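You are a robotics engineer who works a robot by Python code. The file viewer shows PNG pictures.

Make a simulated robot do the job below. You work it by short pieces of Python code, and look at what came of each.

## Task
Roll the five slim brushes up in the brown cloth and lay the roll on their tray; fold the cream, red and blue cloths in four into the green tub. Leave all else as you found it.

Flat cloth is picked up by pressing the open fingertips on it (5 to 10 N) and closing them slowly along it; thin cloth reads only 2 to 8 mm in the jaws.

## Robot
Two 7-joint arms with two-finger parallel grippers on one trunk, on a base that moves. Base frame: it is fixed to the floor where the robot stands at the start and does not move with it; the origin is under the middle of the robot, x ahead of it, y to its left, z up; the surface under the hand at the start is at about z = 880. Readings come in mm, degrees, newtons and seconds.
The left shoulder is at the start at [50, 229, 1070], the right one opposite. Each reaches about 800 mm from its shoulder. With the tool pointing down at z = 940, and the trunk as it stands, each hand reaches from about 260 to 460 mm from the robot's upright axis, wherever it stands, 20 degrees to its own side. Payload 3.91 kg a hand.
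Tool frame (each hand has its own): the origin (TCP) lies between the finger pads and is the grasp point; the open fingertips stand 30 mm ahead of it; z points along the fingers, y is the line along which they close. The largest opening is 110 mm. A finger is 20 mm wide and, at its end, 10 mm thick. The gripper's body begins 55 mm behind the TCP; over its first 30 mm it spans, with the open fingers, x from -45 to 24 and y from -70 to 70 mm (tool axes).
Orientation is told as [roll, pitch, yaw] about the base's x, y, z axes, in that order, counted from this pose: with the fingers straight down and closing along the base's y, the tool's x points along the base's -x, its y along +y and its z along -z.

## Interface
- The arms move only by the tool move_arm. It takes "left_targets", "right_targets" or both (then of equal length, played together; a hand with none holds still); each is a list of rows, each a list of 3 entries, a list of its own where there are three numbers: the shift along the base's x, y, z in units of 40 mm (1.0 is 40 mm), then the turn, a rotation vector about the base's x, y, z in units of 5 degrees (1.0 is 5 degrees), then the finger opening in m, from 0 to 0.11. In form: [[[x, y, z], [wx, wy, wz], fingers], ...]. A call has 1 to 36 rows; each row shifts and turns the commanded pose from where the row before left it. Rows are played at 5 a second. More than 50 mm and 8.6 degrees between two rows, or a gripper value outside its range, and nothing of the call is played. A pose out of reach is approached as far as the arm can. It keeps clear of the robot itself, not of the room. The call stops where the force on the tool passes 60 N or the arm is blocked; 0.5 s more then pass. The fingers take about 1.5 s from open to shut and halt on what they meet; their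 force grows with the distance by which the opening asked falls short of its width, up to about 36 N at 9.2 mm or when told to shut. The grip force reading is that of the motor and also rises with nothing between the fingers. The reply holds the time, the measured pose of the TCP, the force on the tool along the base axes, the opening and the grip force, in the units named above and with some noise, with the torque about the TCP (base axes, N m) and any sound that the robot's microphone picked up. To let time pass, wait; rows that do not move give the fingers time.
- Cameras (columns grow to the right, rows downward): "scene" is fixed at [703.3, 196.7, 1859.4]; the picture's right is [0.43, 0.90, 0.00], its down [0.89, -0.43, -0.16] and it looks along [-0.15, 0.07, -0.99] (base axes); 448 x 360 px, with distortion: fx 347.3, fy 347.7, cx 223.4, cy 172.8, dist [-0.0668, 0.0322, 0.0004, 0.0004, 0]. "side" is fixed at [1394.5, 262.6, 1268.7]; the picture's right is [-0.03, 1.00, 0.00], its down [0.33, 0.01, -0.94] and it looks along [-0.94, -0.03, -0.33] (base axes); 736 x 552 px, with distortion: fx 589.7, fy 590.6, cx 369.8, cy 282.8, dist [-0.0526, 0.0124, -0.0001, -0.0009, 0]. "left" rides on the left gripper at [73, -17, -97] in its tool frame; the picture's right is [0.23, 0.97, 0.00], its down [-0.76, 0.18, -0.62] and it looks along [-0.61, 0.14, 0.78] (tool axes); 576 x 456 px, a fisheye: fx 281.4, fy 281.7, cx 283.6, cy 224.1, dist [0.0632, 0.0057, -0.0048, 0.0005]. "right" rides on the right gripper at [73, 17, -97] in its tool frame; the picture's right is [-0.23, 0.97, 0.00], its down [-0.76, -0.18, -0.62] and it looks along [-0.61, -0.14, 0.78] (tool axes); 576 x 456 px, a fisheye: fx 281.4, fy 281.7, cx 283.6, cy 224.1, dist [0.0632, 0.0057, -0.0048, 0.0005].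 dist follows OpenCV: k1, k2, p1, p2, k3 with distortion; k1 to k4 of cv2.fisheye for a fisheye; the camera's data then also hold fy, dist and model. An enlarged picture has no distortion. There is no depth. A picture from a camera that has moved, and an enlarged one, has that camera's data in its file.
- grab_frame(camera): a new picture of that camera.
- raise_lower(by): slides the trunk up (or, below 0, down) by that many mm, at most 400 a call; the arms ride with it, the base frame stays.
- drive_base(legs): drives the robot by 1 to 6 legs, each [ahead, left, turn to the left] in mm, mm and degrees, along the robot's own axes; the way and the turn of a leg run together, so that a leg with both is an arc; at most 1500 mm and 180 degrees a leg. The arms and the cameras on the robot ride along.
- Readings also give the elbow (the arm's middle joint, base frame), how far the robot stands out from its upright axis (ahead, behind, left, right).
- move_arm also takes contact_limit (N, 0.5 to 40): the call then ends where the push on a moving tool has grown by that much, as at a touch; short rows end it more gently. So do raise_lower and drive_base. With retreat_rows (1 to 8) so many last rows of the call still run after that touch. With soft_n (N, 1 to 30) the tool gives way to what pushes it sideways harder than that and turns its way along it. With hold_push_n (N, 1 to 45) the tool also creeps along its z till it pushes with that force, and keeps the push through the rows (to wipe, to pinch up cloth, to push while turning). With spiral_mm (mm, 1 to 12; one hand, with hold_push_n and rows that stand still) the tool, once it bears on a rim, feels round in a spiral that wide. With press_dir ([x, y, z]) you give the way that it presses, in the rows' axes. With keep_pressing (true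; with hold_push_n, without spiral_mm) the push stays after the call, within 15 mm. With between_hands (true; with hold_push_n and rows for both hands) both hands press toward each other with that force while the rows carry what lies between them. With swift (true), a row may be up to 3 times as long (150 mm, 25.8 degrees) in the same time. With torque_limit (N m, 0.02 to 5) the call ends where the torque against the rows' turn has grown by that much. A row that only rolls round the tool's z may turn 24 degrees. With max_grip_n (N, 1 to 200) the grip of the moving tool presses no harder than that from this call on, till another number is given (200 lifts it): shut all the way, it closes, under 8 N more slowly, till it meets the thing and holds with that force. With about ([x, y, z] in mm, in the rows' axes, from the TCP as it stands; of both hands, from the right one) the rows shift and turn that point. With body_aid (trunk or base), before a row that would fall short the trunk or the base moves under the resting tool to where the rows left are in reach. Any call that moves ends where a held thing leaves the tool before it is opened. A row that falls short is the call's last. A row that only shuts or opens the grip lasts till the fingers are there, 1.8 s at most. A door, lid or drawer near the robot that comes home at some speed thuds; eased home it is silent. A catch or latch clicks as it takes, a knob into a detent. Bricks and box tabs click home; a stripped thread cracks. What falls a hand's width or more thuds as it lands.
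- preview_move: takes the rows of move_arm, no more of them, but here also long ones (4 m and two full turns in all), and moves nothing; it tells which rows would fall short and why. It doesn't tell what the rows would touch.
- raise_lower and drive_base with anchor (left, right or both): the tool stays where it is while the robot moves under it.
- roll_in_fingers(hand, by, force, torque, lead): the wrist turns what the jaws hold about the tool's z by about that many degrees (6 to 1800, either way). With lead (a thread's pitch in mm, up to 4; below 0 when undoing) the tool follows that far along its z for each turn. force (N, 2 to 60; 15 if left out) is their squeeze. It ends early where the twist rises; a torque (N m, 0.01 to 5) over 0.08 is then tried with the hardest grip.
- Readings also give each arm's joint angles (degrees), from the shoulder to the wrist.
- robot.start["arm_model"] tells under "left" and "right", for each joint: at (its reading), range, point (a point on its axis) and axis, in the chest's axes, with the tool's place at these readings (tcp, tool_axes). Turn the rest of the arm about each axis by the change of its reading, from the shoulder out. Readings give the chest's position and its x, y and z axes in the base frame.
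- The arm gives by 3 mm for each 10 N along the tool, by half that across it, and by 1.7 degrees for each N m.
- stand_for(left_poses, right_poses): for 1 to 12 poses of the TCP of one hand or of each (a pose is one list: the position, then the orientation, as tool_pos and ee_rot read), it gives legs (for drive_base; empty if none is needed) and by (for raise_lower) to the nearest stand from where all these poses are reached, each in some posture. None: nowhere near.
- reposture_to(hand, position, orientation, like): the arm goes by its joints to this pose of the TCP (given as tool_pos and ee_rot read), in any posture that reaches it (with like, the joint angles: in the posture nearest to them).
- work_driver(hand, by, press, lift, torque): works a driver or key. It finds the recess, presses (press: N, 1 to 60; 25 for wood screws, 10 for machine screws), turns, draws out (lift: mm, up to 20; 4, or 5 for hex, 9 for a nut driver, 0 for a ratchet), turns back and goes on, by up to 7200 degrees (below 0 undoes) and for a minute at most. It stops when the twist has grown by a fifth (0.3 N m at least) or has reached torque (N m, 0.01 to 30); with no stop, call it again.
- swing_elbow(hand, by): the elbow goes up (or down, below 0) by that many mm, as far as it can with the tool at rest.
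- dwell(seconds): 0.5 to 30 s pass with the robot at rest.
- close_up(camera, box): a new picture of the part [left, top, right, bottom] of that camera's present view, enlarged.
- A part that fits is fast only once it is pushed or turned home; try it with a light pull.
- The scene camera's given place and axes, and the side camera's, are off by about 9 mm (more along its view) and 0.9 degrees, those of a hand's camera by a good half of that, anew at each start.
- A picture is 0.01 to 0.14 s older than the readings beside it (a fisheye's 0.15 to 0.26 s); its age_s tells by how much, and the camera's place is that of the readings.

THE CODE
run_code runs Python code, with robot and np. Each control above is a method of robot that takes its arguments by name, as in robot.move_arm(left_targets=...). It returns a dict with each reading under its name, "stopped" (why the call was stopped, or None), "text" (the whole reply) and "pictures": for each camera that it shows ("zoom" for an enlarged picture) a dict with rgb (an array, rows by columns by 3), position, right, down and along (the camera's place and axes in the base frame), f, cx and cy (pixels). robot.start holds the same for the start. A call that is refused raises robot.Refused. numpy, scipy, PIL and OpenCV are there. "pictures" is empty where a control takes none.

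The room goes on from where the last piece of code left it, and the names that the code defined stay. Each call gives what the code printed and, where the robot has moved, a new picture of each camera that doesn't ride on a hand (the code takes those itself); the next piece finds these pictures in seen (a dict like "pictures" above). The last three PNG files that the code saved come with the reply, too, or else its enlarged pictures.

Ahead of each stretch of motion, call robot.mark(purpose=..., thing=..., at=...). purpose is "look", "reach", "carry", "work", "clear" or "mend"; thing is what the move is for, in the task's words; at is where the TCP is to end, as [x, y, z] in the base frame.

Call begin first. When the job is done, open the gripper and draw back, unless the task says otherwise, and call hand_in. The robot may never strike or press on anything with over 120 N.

Request:
begin()

```text
The code runs in /workdir/runs/start0.
time_s: 0.0
left_tool_pos: [393.6, 282.8, 1064.9]
left_ee_rot: [-0.1, -0.4, 0.3]
left_contact_force: [0.0, 0.0, 0.0]
left_moment: [0.0, 0.0, 0.0]
left_finger_gap: 110.0
left_grasp_force: 0.1
left_joint angles: [-21.7, 131.6, 36.9, 107.5, 128.6, -85.7, 37.7]
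left_elbow: [144.0, 453.1, 1263.1]
right_tool_pos: [446.0, -16.1, 1112.9]
right_ee_rot: [-0.4, 0.3, 0.3]
right_contact_force: [0.0, 0.0, 0.0]
right_moment: [0.0, 0.0, 0.0]
right_finger_gap: 110.0
right_grasp_force: 0.1
right_joint angles: [127.6, 11.3, -100.8, 75.1, -53.7, 97.6, -117.7]
right_elbow: [295.9, -270.9, 1254.1]
trunk travel left (down, up): [-290.0, 213.0]
robot x, y, heading: [1.9, -1.3, 0.2]
stands out: [490.0, 300.0, 530.0, 340.0]
chest position: [0.0, 0.1, 1069.5]
chest axes: [[1.0, 0.0, 0.0], [0.0, 1.0, 0.0], [0.0, 0.0, 1.0]]
at 0 s; pictures: scene, side
```

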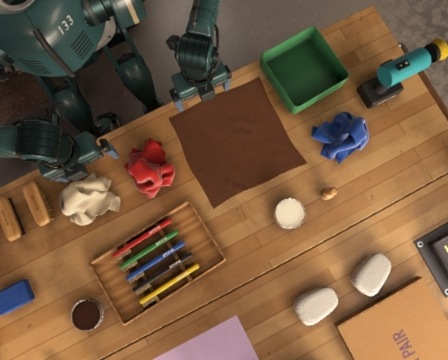

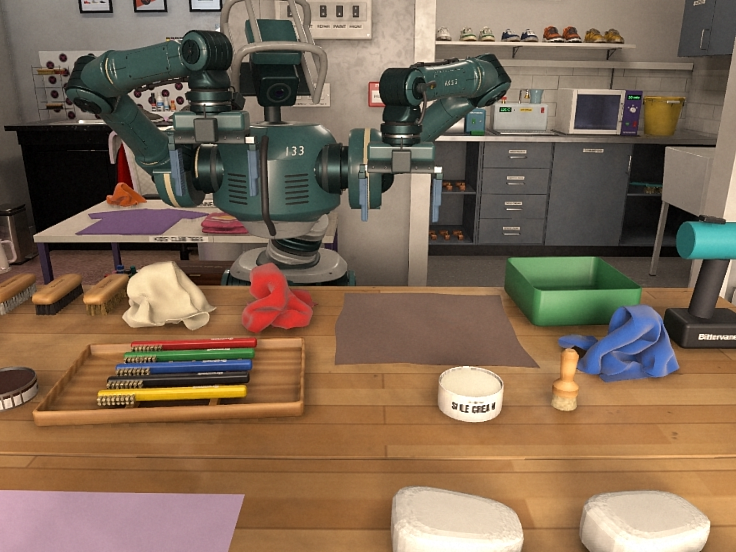

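```python
import numpy as np, cv2
from PIL import Image
print(robot.start.keys())
for k,v in robot.start['pictures'].items():
    print(k,{a:(b if a!='rgb' else b.shape) for a,b in v.items()})
print(robot.start['arm_model'])
def save(p,name,s=1):
    im=Image.fromarray(np.asarray(p['rgb']).astype(np.uint8))
    if s!=1: im=im.resize((int(im.width*s),int(im.height*s)),Image.LANCZOS)
    im.save(name)
r=robot.grab_frame(camera='left'); pl=r['pictures']['left']; save(pl,'l.png',1.5)
print({a:(b if a!='rgb' else b.shape) for a,b in pl.items()})
r=robot.grab_frame(camera='right'); pr=r['pictures']['right']; save(pr,'r.png',1.5)
r=robot.close_up(camera='scene',box=[0,0,448,360]); z=r['pictures']['zoom']; save(z,'z.png')
print({a:(b if a!='rgb' else b.shape) for a,b in z.items()})
```

```text
dict_keys(['stopped', 'text', 'time_s', 'left_tool_pos', 'left_ee_rot', 'left_contact_force', 'left_moment', 'left_finger_gap', 'left_grasp_force', 'left_joint angles', 'left_elbow', 'right_tool_pos', 'right_ee_rot', 'right_contact_force', 'right_moment', 'right_finger_gap', 'right_grasp_force', 'right_joint angles', 'right_elbow', 'trunk travel left (down, up)', 'robot x, y, heading', 'stands out', 'chest position', 'chest axes', 'pictures', 'arm_model'])
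scene {'position': array([ 703.3,  196.7, 1859.4]), 'right': array([0.4311, 0.9023, 0.    ]), 'down': array([ 0.8903, -0.4253, -0.1628]), 'along': array([-0.1469,  0.0702, -0.9867]), 'f': 347.3, 'cx': 223.4, 'cy': 172.8, 'fy': 347.7, 'dist': array([-0.0668,  0.0322,  0.0004,  0.0004,  0.    ]), 'model': 'radial', 'age_s': 0.038, 'rgb': (360, 448, 3)}
right {'position': array([ 373.7,    1.4, 1210.6]), 'right': array([ 0.222 ,  0.975 , -0.0094]), 'down': array([ 0.7665, -0.1686,  0.6197]), 'along': array([ 0.6026, -0.1447, -0.7848]), 'f': 281.4, 'cx': 283.6, 'cy': 224.1, 'fy': 281.7, 'dist': array([ 0.0632,  0.0057, -0.0048,  0.0005]), 'model': 'fisheye', 'age_s': 0.199, 'rgb': (456, 576, 3)}
left {'position': array([ 319.7,  265.1, 1161.7]), 'right': array([-0.233 ,  0.9724, -0.0049]), 'down': array([0.7565, 0.1845, 0.6274]), 'along': array([ 0.611 ,  0.1425, -0.7787]), 'f': 281.4, 'cx': 283.6, 'cy': 224.1, 'fy': 281.7, 'dist': array([ 0.0632,  0.0057, -0.0048,  0.0005]), 'model': 'fisheye', 'age_s': 0.174, 'rgb': (456, 576, 3)}
side {'position': array([1394.5,  262.6, 1268.7]), 'right': array([-0.029 ,  0.9996,  0.    ]), 'down': array([ 0.3317,  0.0096, -0.9433]), 'along': array([-0.9429, -0.0273, -0.3318]), 'f': 589.7, 'cx': 369.8, 'cy': 282.8, 'fy': 590.6, 'dist': array([-0.0526,  0.0124, -0.0001, -0.0009,  0.    ]), 'model': 'radial', 'age_s': 0.05, 'rgb': (552, 736, 3)}
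{'left': {'at': [-21.7, 131.58, 36.92, 107.49, 128.62, -85.68, 37.66], 'range': [[-66.0, 170.0], [-23.0, 147.0], [-147.0, 147.0], [2.0, 144.0], [-164.0, 164.0], [-115.0, 115.0], [-172.0, 172.0]], 'point': [[50.0, 164.6, 0.0], [50.0, 229.0, 0.0], [72.8, 298.6, 57.4], [144.3, 452.9, 193.6], [230.5, 406.7, 199.5], [392.3, 283.2, 185.4], [392.7, 283.1, 130.4]], 'axis': [[0.0, -1.0, 0.0], [0.9291, 0.0, -0.3697], [-0.2454, -0.748, -0.6167], [0.3371, 0.5306, -0.7777], [-0.7932, 0.6051, 0.069], [-0.6067, -0.7949, -0.0028], [-0.0067, 0.0016, 1.0]], 'slides': [False, False, False, False, False, False, False], 'tcp': [393.6, 282.9, -4.6], 'tool_axes': [[-1.0, -0.0054, -0.0067], [-0.0054, 1.0, -0.0017], [0.0067, -0.0016, -1.0]]}, 'right': {'at': [127.57, 11.31, -100.81, 75.12, -53.68, 97.57, -117.71], 'range': [[-66.0, 170.0], [-23.0, 147.0], [-147.0, 147.0], [2.0, 144.0], [-164.0, 164.0], [-115.0, 115.0], [-172.0, 172.0]], 'point': [[50.0, -164.6, 0.0], [50.0, -229.0, 0.0], [122.3, -247.2, 55.6], [296.3, -270.5, 184.7], [353.9, -194.8, 208.3], [447.2, -15.1, 233.5], [446.9, -15.5, 178.5]], 'axis': [[0.0, -1.0, 0.0], [0.6098, 0.0, -0.7926], [0.7772, -0.1962, 0.5979], [-0.5698, 0.1838, 0.801], [0.4577, 0.8805, 0.1235], [-0.8874, 0.461, 0.0024], [-0.006, -0.0063, -1.0]], 'slides': [False, False, False, False, False, False, False], 'tcp': [446.1, -16.3, 43.5], 'tool_axes': [[-1.0, -0.0046, 0.006], [-0.0046, 1.0, -0.0063], [-0.006, -0.0063, -1.0]]}}
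{'position': array([ 319.7,  265.1, 1161.7]), 'right': array([-0.233 ,  0.9724, -0.0049]), 'down': array([0.7565, 0.1845, 0.6274]), 'along': array([ 0.611 ,  0.1425, -0.7787]), 'f': 281.4, 'cx': 283.6, 'cy': 224.1, 'fy': 281.7, 'dist': array([ 0.0632,  0.0057, -0.0048,  0.0005]), 'model': 'fisheye', 'age_s': 0.174, 'rgb': (456, 576, 3)}
{'position': array([ 703.3,  196.7, 1859.4]), 'right': array([0.4311, 0.9023, 0.    ]), 'down': array([ 0.8903, -0.4253, -0.1628]), 'along': array([-0.1469,  0.0702, -0.9867]), 'f': 335.1, 'cx': 223.5, 'cy': 172.1, 'age_s': 0.038, 'rgb': (358, 448, 3)}
at 0 s; pictures: l.png, r.png, z.png
```

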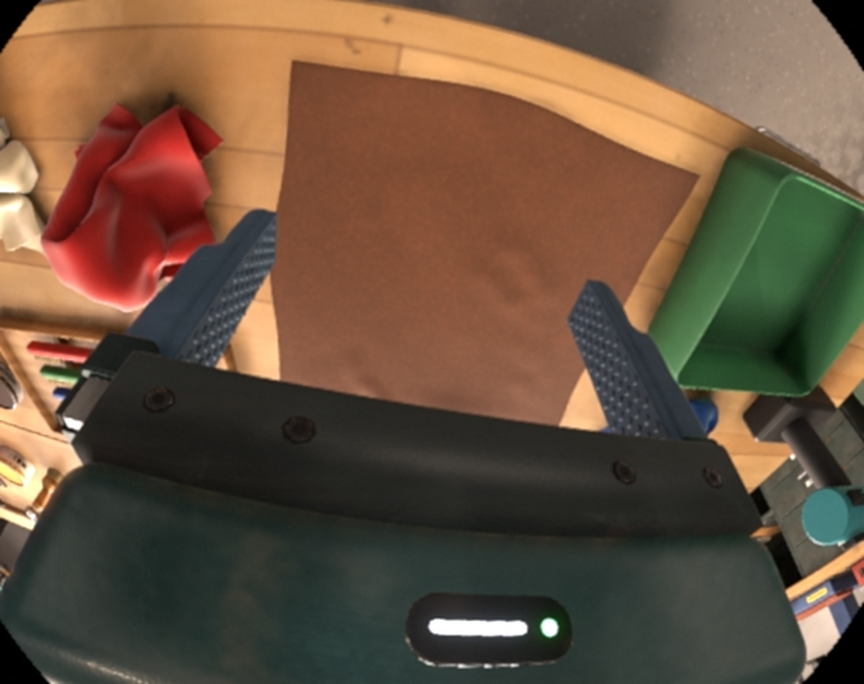

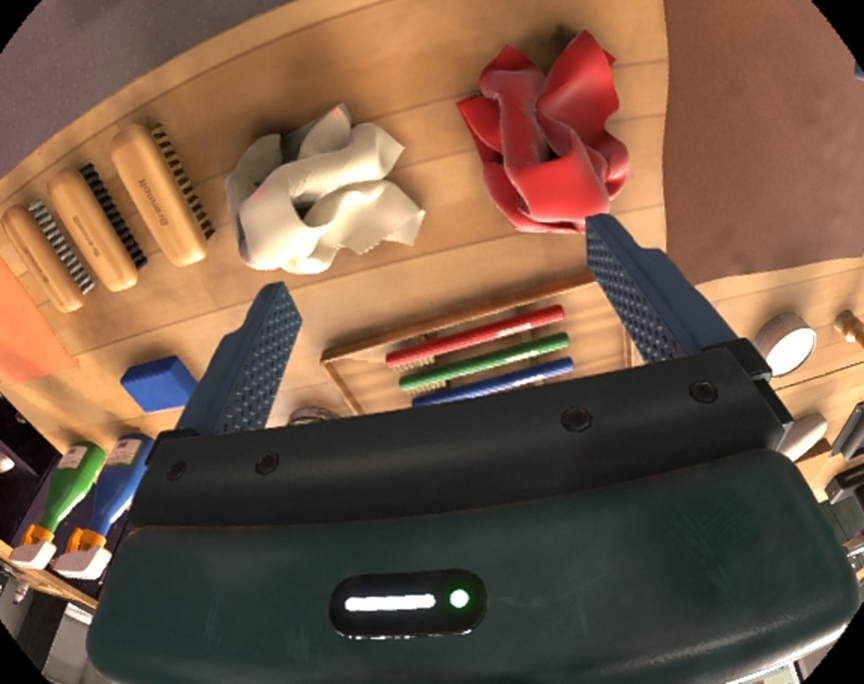

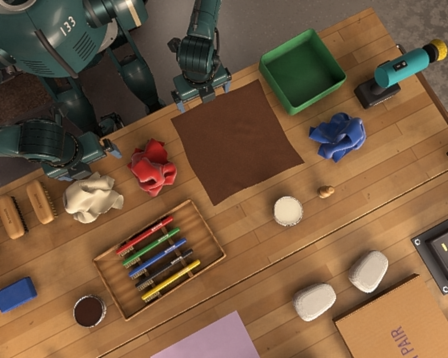

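```python
from scipy.spatial.transform import Rotation as Rot
def proj(p,P):
    P=np.atleast_2d(np.asarray(P,float)); d=P-p['position']
    x=d@p['right']; y=d@p['down']; z=d@p['along']
    fy=p.get('fy',p['f'])
    m=p.get('model')
    if m=='fisheye':
        r=np.hypot(x,y)+1e-12; th=np.arctan2(r,z); k=p['dist']
        td=th*(1+k[0]*th**2+k[1]*th**4+k[2]*th**6+k[3]*th**8)
        a=x/r*td; b=y/r*td
    else:
        a=x/z; b=y/z
        if m=='radial':
            k1,k2,p1,p2,k3=p['dist']; r2=a*a+b*b; s=1+k1*r2+k2*r2*r2+k3*r2**3
            a,b=a*s+2*p1*a*b+p2*(r2+2*a*a), b*s+p1*(r2+2*b*b)+2*p2*a*b
    return np.stack([p['f']*a+p['cx'],fy*b+p['cy']],1)
def ray(p,uv):
    fy=p.get('fy',p['f']); a=(uv[0]-p['cx'])/p['f']; b=(uv[1]-p['cy'])/fy
    m=p.get('model')
    if m=='fisheye':
        td=np.hypot(a,b)+1e-12; th=td; k=p['dist']
        for _ in range(30): th=td/(1+k[0]*th**2+k[1]*th**4+k[2]*th**6+k[3]*th**8)
        v=np.array([a/td*np.sin(th),b/td*np.sin(th),np.cos(th)])
    else:
        if m=='radial':
            k1,k2,p1,p2,k3=p['dist']; a0,b0=a,b
            for _ in range(30):
                r2=a*a+b*b; s=1+k1*r2+k2*r2*r2+k3*r2**3
                a,b=(a0-2*p1*a*b-p2*(r2+2*a*a))/s,(b0-p1*(r2+2*b*b)-2*p2*a*b)/s
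        v=np.array([a,b,1.])
    d=v[0]*p['right']+v[1]*p['down']+v[2]*p['along']
    return d/np.linalg.norm(d)
def hit(p,uv,z=880):
    d=ray(p,uv); return p['position']+d*(z-p['position'][2])/d[2]
def tri(*obs):
    A=np.zeros((3,3)); b=np.zeros(3)
    for p,uv in obs:
        d=ray(p,uv); M=np.eye(3)-np.outer(d,d); A+=M; b+=M@p['position']
    X=np.linalg.solve(A,b)
    return X,[round(float(np.linalg.norm(np.cross(X-p['position'],ray(p,uv)))),1) for p,uv in obs]
def ortho(p,x0,x1,y0,y1,z=880,s=2.0,grid=50,name=None):
    # rows = x growing downward, cols = y growing right
    xs=np.arange(x0,x1,1/s); ys=np.arange(y0,y1,1/s)
    X,Y=np.meshgrid(xs,ys,indexing='ij')
    uv=proj(p,np.stack([X.ravel(),Y.ravel(),np.full(X.size,z)],1)).astype(np.float32)
    im=cv2.remap(np.ascontiguousarray(p['rgb']).astype(np.uint8),uv[:,0].reshape(X.shape),uv[:,1].reshape(X.shape),cv2.INTER_CUBIC)
    if grid:
        ov=im.copy()
        for x in range(int(np.ceil(x0/grid))*grid,int(x1),grid):
            cv2.line(ov,(0,int((x-x0)*s)),(im.shape[1],int((x-x0)*s)),(255,255,255),1)
        for y in range(int(np.ceil(y0/grid))*grid,int(y1),grid):
            cv2.line(ov,(int((y-y0)*s),0),(int((y-y0)*s),im.shape[0]),(255,255,255),1)
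        im=cv2.addWeighted(ov,0.3,im,0.7,0)
        for x in range(int(np.ceil(x0/grid))*grid,int(x1),grid):
            cv2.putText(im,str(x),(2,int((x-x0)*s)-2),0,0.4,(255,255,0),1)
        for y in range(int(np.ceil(y0/grid))*grid,int(y1),grid):
            cv2.putText(im,str(y),(int((y-y0)*s)+2,12),0,0.4,(255,255,0),1)
    if name: Image.fromarray(im).save(name)
    return im
def zoom(cam,box): return robot.close_up(camera=cam,box=list(map(int,box)))['pictures']['zoom']
S0=robot.start['pictures']
ortho(S0['scene'],200,1000,-450,850,s=1.0,name='o.png')
z1=zoom('scene',[50,130,240,330]); save(z1,'z1.png',2); print(z1['rgb'].shape,z1['f'])
z2=zoom('side',[20,240,340,440]); save(z2,'z2.png',1.5); print(z2['rgb'].shape,z2['f'])
```

```text
(358, 448, 3) 608.9
(550, 736, 3) 1328.2
at 0 s; pictures: o.png, z1.png, z2.png
```

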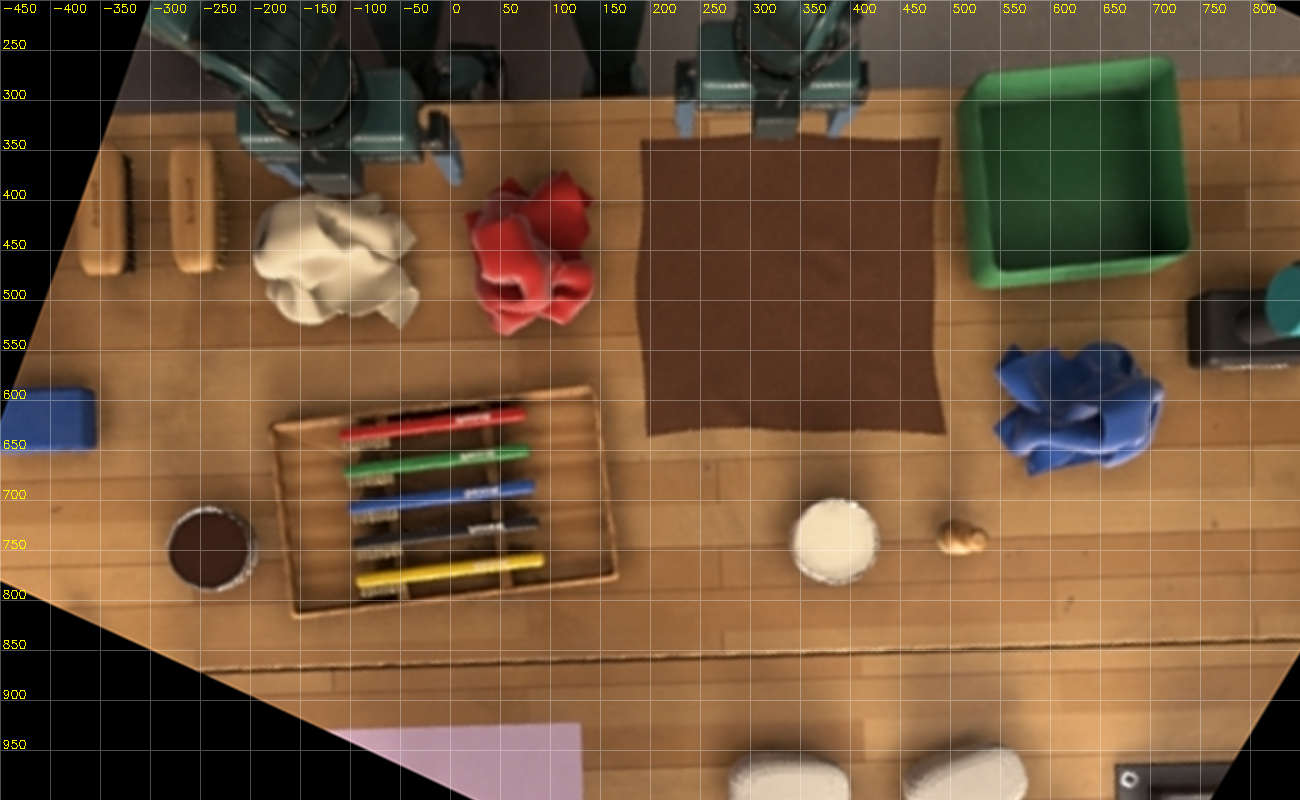

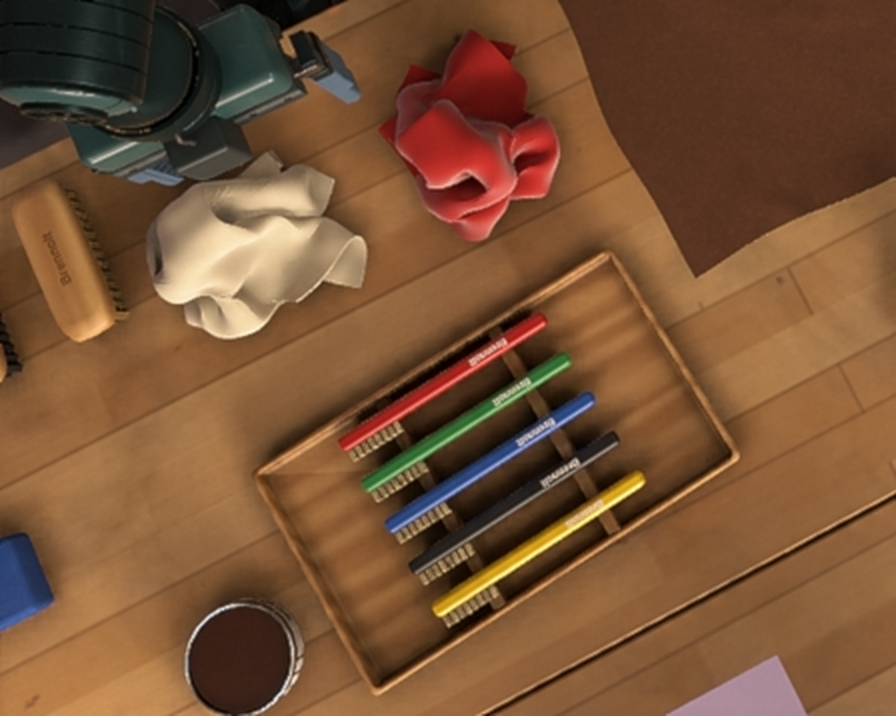

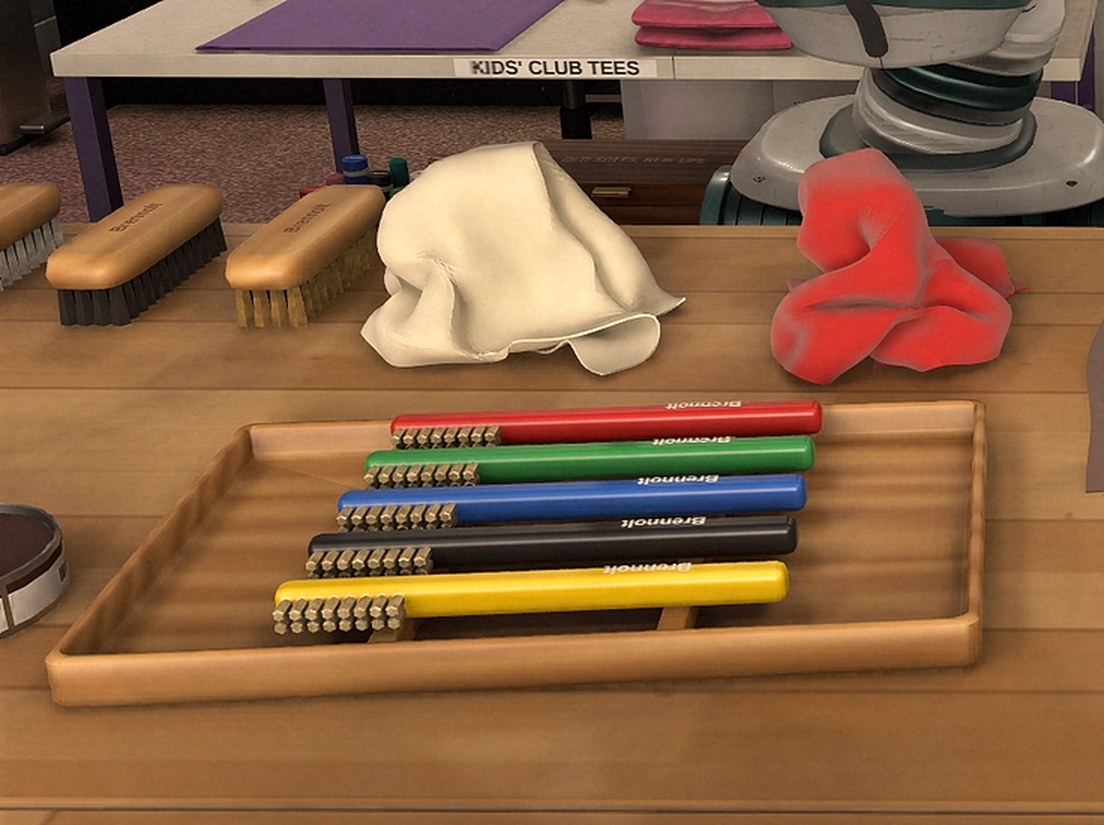

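```python
a=ortho(pl,280,700,-50,800,s=1.3); b=ortho(S0['side'],280,700,-50,800,s=1.3)
Image.fromarray(np.vstack([a,b])).save('o.png')
ortho(pr,280,750,-400,500,s=1.3,name='o2.png')
z3=zoom('side',[480,230,736,430]); z4=zoom('scene',[250,20,400,180])
im=Image.new('RGB',(736+688,552)); im.paste(Image.fromarray(z3['rgb']),(0,0)); im.paste(Image.fromarray(z4['rgb']).resize((688,550),Image.LANCZOS),(736,0)); im.save('z1.png')
```

```text
at 0 s; pictures: o.png, o2.png, z1.png
```

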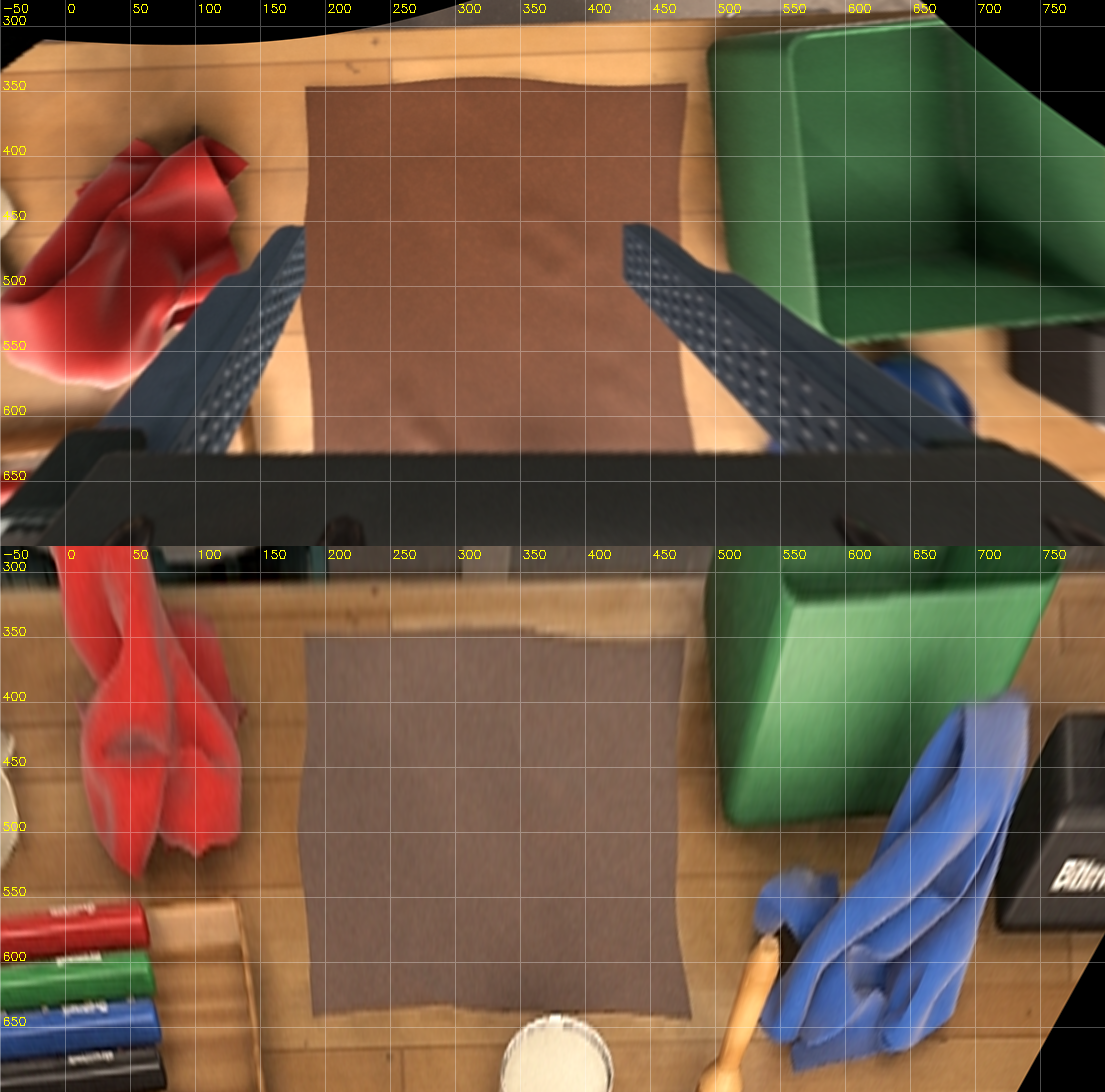

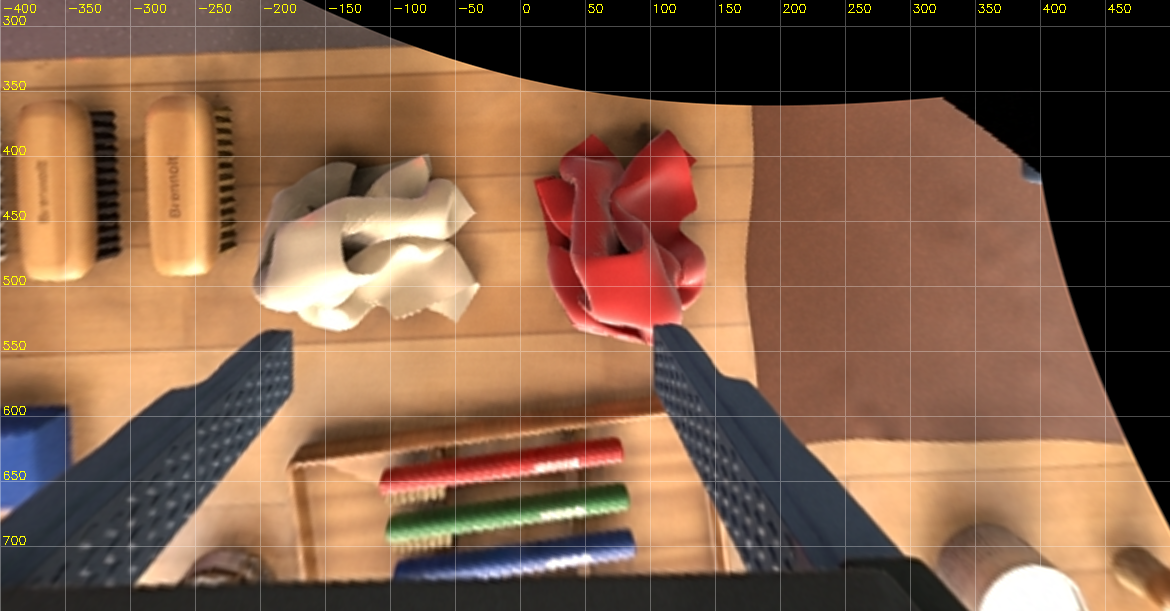

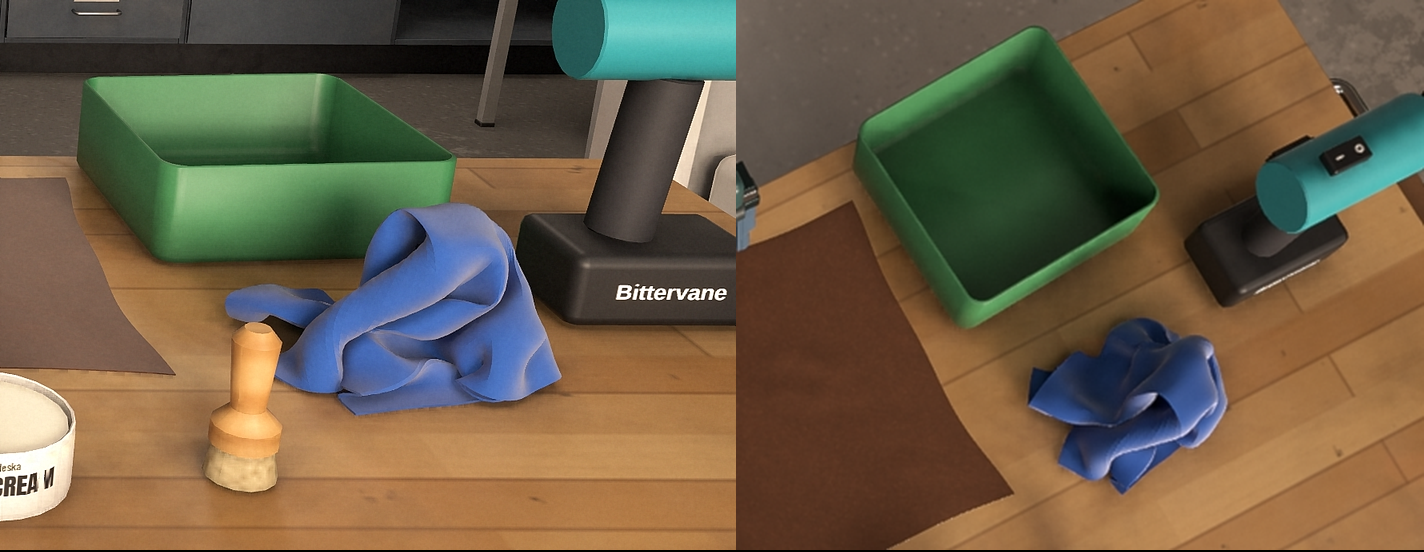

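```python
import time
t=time.time()
def zoomat(cam,P,half,base=None):
    base=base or S0[cam]
    uv=proj(base,P)[0]; H,W=base['rgb'].shape[:2]
    hw=half; hh=half*H/W
    l=np.clip(uv[0]-hw,0,W-2*hw); tp=np.clip(uv[1]-hh,0,H-2*hh)
    return zoom(cam,[l,tp,l+2*hw,tp+2*hh])
def mosaic(ps,x0,x1,y0,y1,z=880,s=2.0,grid=50,name=None):
    xs=np.arange(x0,x1,1/s); ys=np.arange(y0,y1,1/s)
    X,Y=np.meshgrid(xs,ys,indexing='ij'); P=np.stack([X.ravel(),Y.ravel(),np.full(X.size,z)],1)
    out=np.zeros(X.shape+(3,),np.uint8); best=np.full(X.shape,0.)
    for p in ps:
        uv=proj(p,P).astype(np.float32); H,W=p['rgb'].shape[:2]
        u=uv[:,0].reshape(X.shape); v=uv[:,1].reshape(X.shape)
        m=np.minimum(np.minimum(u,W-1-u),np.minimum(v,H-1-v))
        im=cv2.remap(np.ascontiguousarray(p['rgb']).astype(np.uint8),u,v,cv2.INTER_CUBIC)
        k=m>best; out[k]=im[k]; best[k]=m[k]
    im=out
    if grid:
        ov=im.copy()
        for x in range(int(np.ceil(x0/grid))*grid,int(x1),grid): cv2.line(ov,(0,int((x-x0)*s)),(im.shape[1],int((x-x0)*s)),(255,255,255),1)
        for y in range(int(np.ceil(y0/grid))*grid,int(y1),grid): cv2.line(ov,(int((y-y0)*s),0),(int((y-y0)*s),im.shape[0]),(255,255,255),1)
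        im=cv2.addWeighted(ov,0.25,im,0.75,0)
        for x in range(int(np.ceil(x0/grid))*grid,int(x1),grid): cv2.putText(im,str(x),(2,int((x-x0)*s)-2),0,0.4,(255,255,0),1)
        for y in range(int(np.ceil(y0/grid))*grid,int(y1),grid): cv2.putText(im,str(y),(int((y-y0)*s)+2,12),0,0.4,(255,255,0),1)
    if name: Image.fromarray(im).save(name)
    return im
tiles=[zoomat('scene',[x,y,880],70) for x in (380,560,740) for y in (-150,60,270,480,680)]
mosaic(tiles,280,830,-220,530,s=2,name='o.png')
print(time.time()-t)
zs=zoom('side',[140,90,480,260]); save(zs,'z2.png',2)
zr=zoom('scene',[0,0,240,190]); save(zr,'z1.png',2.5)
```

```text
9.496298789978027
at 0 s; pictures: o.png, z2.png, z1.png
```

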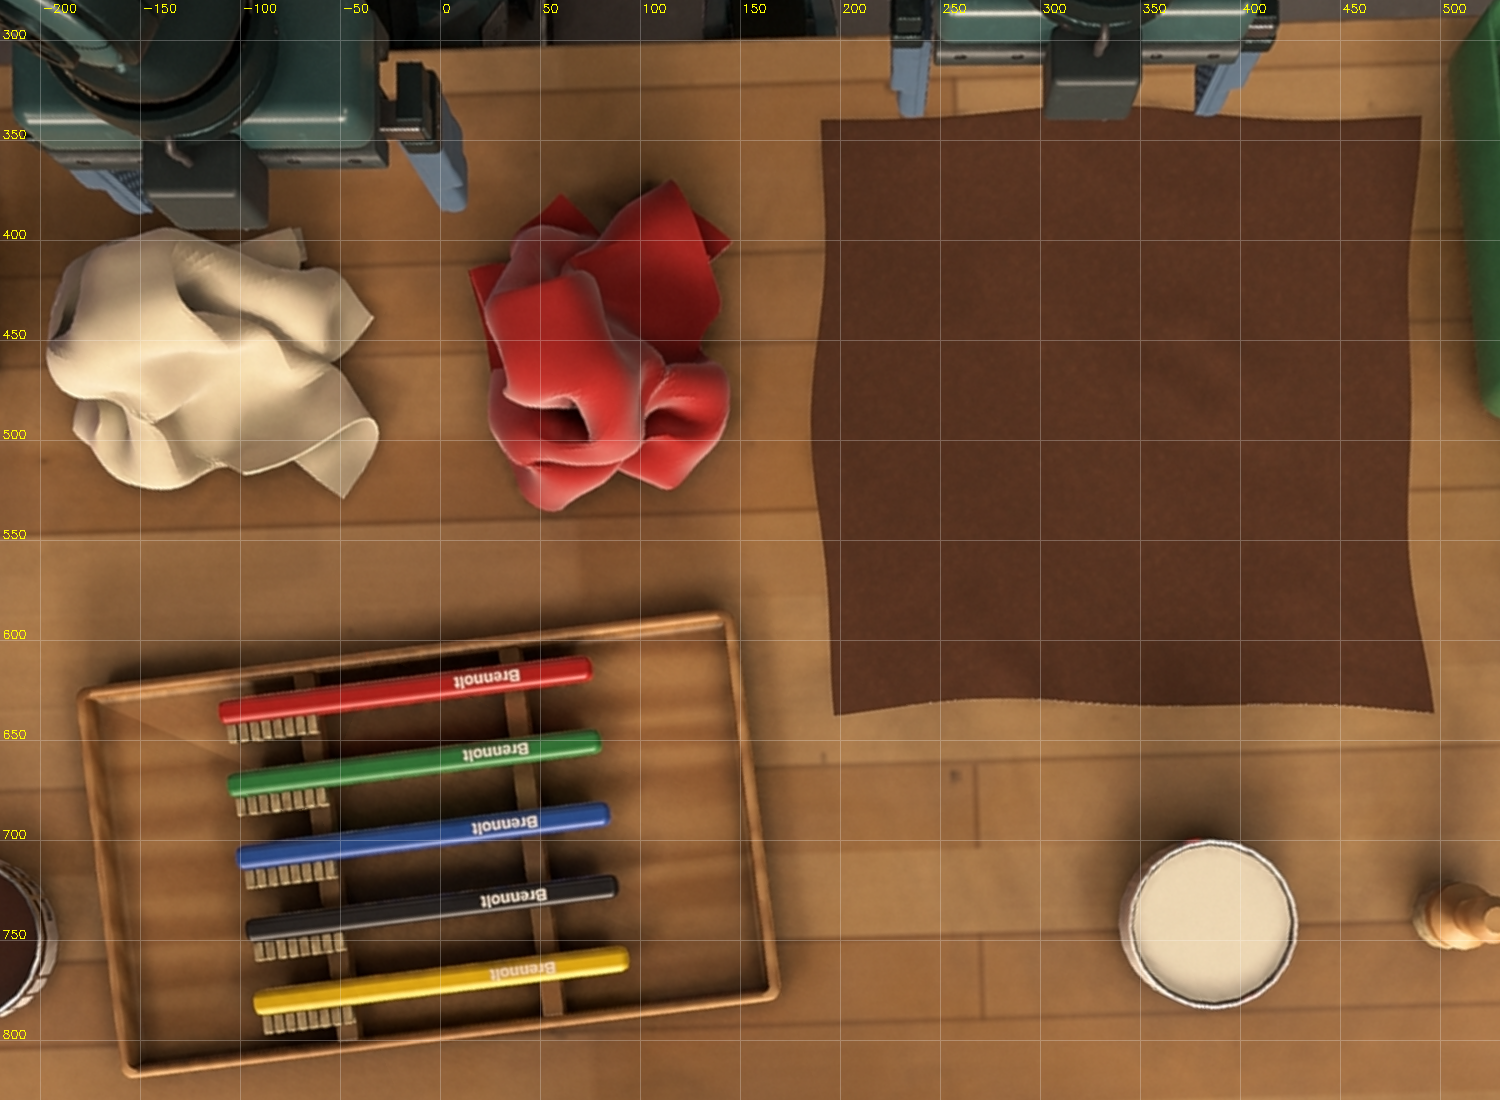

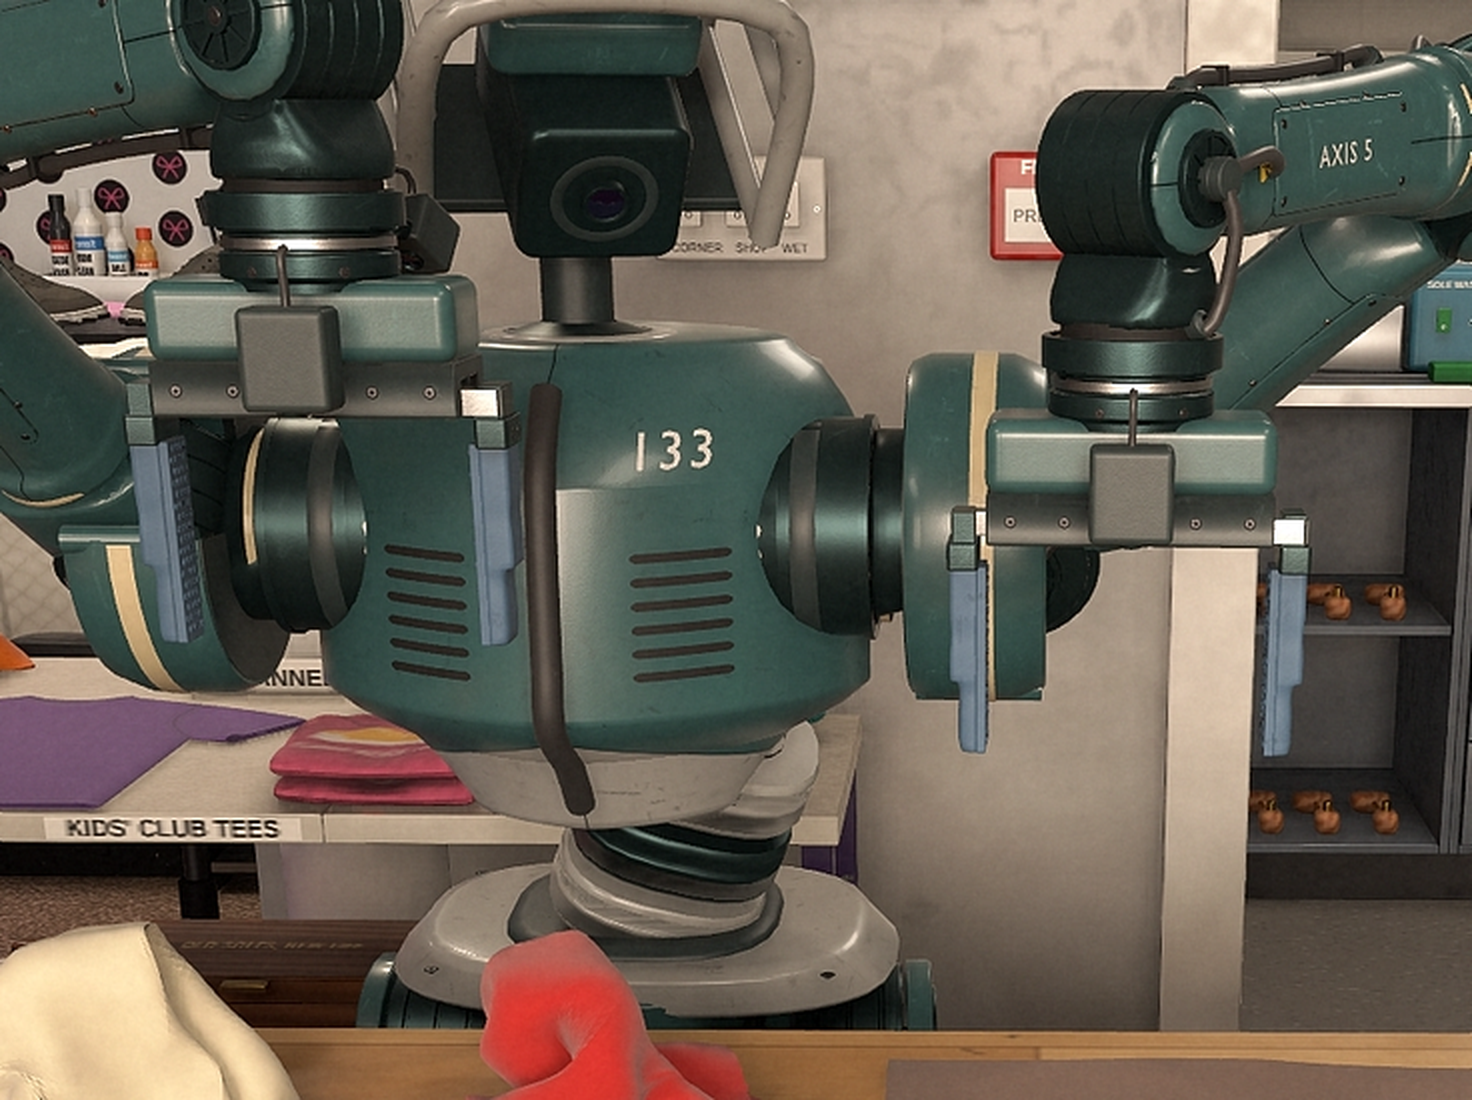

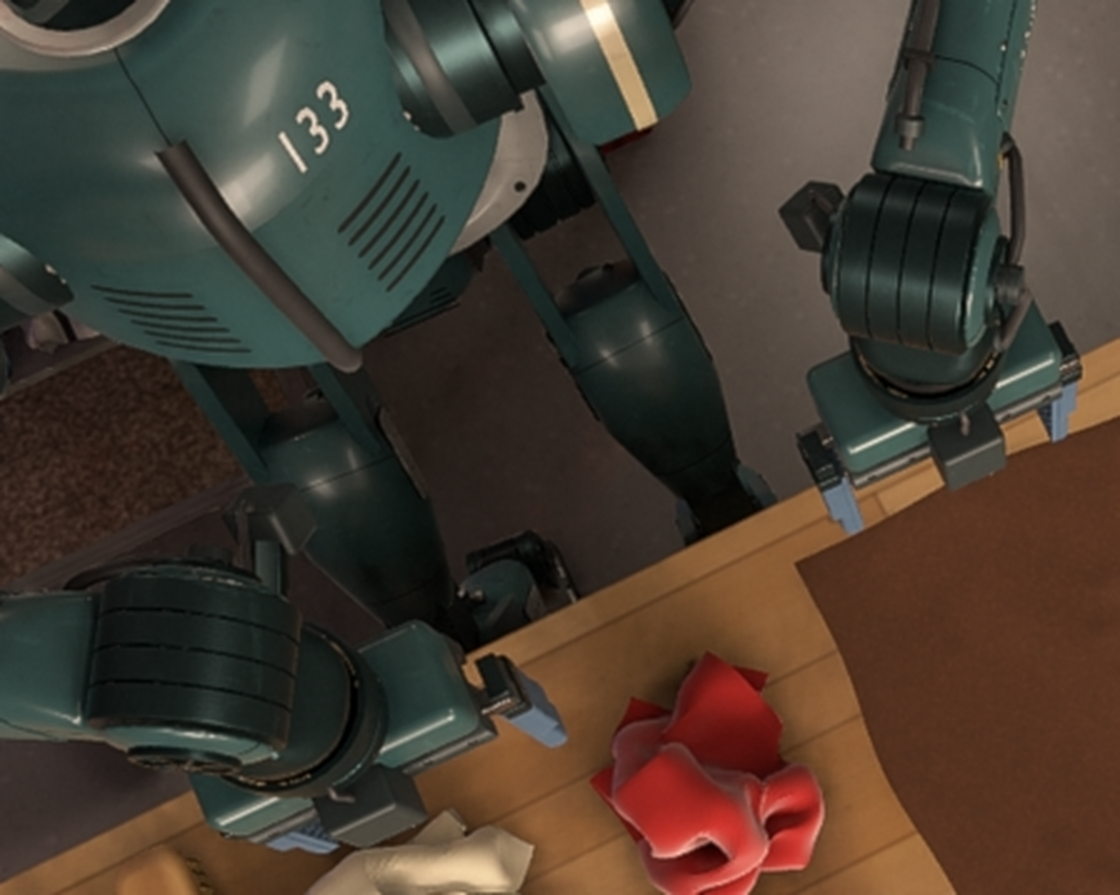

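```python
R0=np.diag([-1.,1.,-1.])
def Rm(rpy): return Rot.from_euler('xyz',rpy,degrees=True).as_matrix()@R0
def rpy_of(R): return Rot.from_matrix(R@R0.T).as_euler('xyz',degrees=True)
def rv(v): return Rot.from_rotvec(np.radians(v)).as_matrix()
AM=robot.start['arm_model']
def fk(hand,q,full=False):
    m=AM[hand]; R=np.eye(3); t=np.zeros(3); pts=[];axs=[]
    for i in range(7):
        a=np.array(m['axis'][i]); a=a/np.linalg.norm(a); p=np.array(m['point'][i])
        pts.append(R@p+t); axs.append(R@a)
        Ri=Rot.from_rotvec(a*np.radians(q[i]-m['at'][i])).as_matrix()
        t=t+R@(p-Ri@p); R=R@Ri
    P=R@np.array(m['tcp'])+t; T=R@np.array(m['tool_axes']).T
    return (P,T,np.array(pts),np.array(axs)) if full else (P,T)
ST=dict(robot.start)
def prev(hand,poses,st=None):
    st=st or ST
    p=np.array(st[hand+'_tool_pos']); R=Rm(st[hand+'_ee_rot']); rows=[]
    for P,Rn in poses:
        rows.append([list((np.array(P)-p)/40),list(np.degrees(Rot.from_matrix(Rn@R.T).as_rotvec())/5),0.05]); p=np.array(P,float); R=Rn
    r=robot.preview_move(**{hand+'_targets':rows}); return r['text']
print(fk('right',AM['right']['at']))
for yaw in (90,-90):
  for P in ([620,-16,930],[700,-16,930],[770,-16,930]):
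    print(yaw,P,prev('right',[(P,Rm([0,0,yaw]))]))
print(robot.stand_for(right_poses=[[770,0,930,0,0,90],[400,330,915,0,0,90]])['text'])
print(robot.stand_for(right_poses=[[770,0,930,0,0,-90],[400,330,915,0,0,-90]])['text'])
```

```text
(array([446.1, -16.3,  43.5]), array([[-1.    , -0.0046, -0.006 ],
       [-0.0046,  1.    , -0.0063],
       [ 0.006 , -0.0063, -1.    ]]))
90 [620, -16, 930] right hand would fall short: row 1 (row 1: joint 7 at its end (1 is at the shoulder); short by 120.0 mm and 43.0 degrees; another posture of the arm reaches the last pose; with body_aid the robot looks for a place from which the rows are in reach)
90 [700, -16, 930] right hand would fall short: row 1 (row 1: joint 7 at its end (1 is at the shoulder); short by 172.0 mm and 50.0 degrees; no clear posture reaches the last pose from here; it does with the base 200.0 mm ahead and 0.0 to the left; with body_aid the robot looks for a place from which the rows are in reach)
90 [770, -16, 930] right hand would fall short: row 1 (row 1: joint 7 at its end (1 is at the shoulder); short by 226.0 mm and 55.0 degrees; no clear posture reaches the last pose from here; it does with the base 200.0 mm ahead and 0.0 to the left; with body_aid the robot looks for a place from which the rows are in reach)
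-90 [620, -16, 930] every row is in reach
-90 [700, -16, 930] right hand would fall short: row 1 (row 1: the arm is stretched; short by 109.0 mm and 32.0 degrees; no clear posture reaches the last pose from here; it does with the base 200.0 mm ahead and 0.0 to the left; with body_aid the robot looks for a place from which the rows are in reach)
-90 [770, -16, 930] right hand would fall short: row 1 (row 1: the arm is stretched; short by 191.0 mm and 46.0 degrees; no clear posture reaches the last pose from here; it does with the base 200.0 mm ahead and 0.0 to the left; with body_aid the robot looks for a place from which the rows are in reach)
legs: [[0.0, 0.0, 60.0]]
by: 0.0
legs: [[0.0, 0.0, 60.0]]
by: 0.0
at 0 s; pictures: scene, side
```

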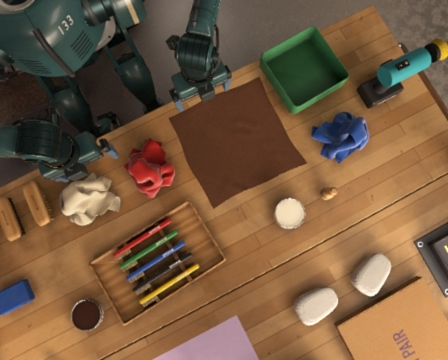

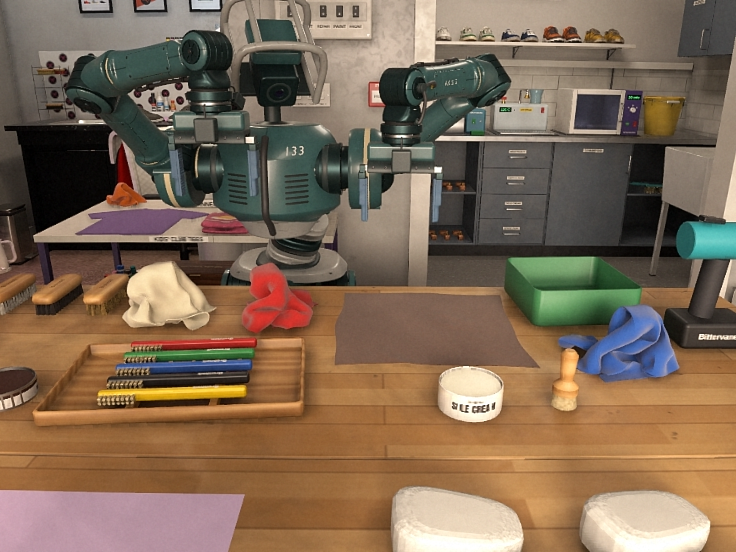

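```python
tiles_side=[zoomat('side',[x,880*0+y,880],110) for x in (450,700) for y in (-150,60,270,480)]
mosaic(tiles_side,280,830,-220,530,s=2,name='o.png')
tl=[zoom('left',b) for b in ([0,20,220,200],[150,10,370,190],[300,60,520,240],[150,150,400,330],[0,150,220,330])]
tr=[zoom('right',b) for b in ([130,40,330,200],[270,0,490,180],[180,160,440,300],[380,60,576,260])]
mosaic(tl,280,680,-20,730,s=2,name='o2.png')
mosaic(tr,330,730,-220,530,s=2,name='o3.png')
```

```text
at 0 s; pictures: o.png, o2.png, o3.png
```

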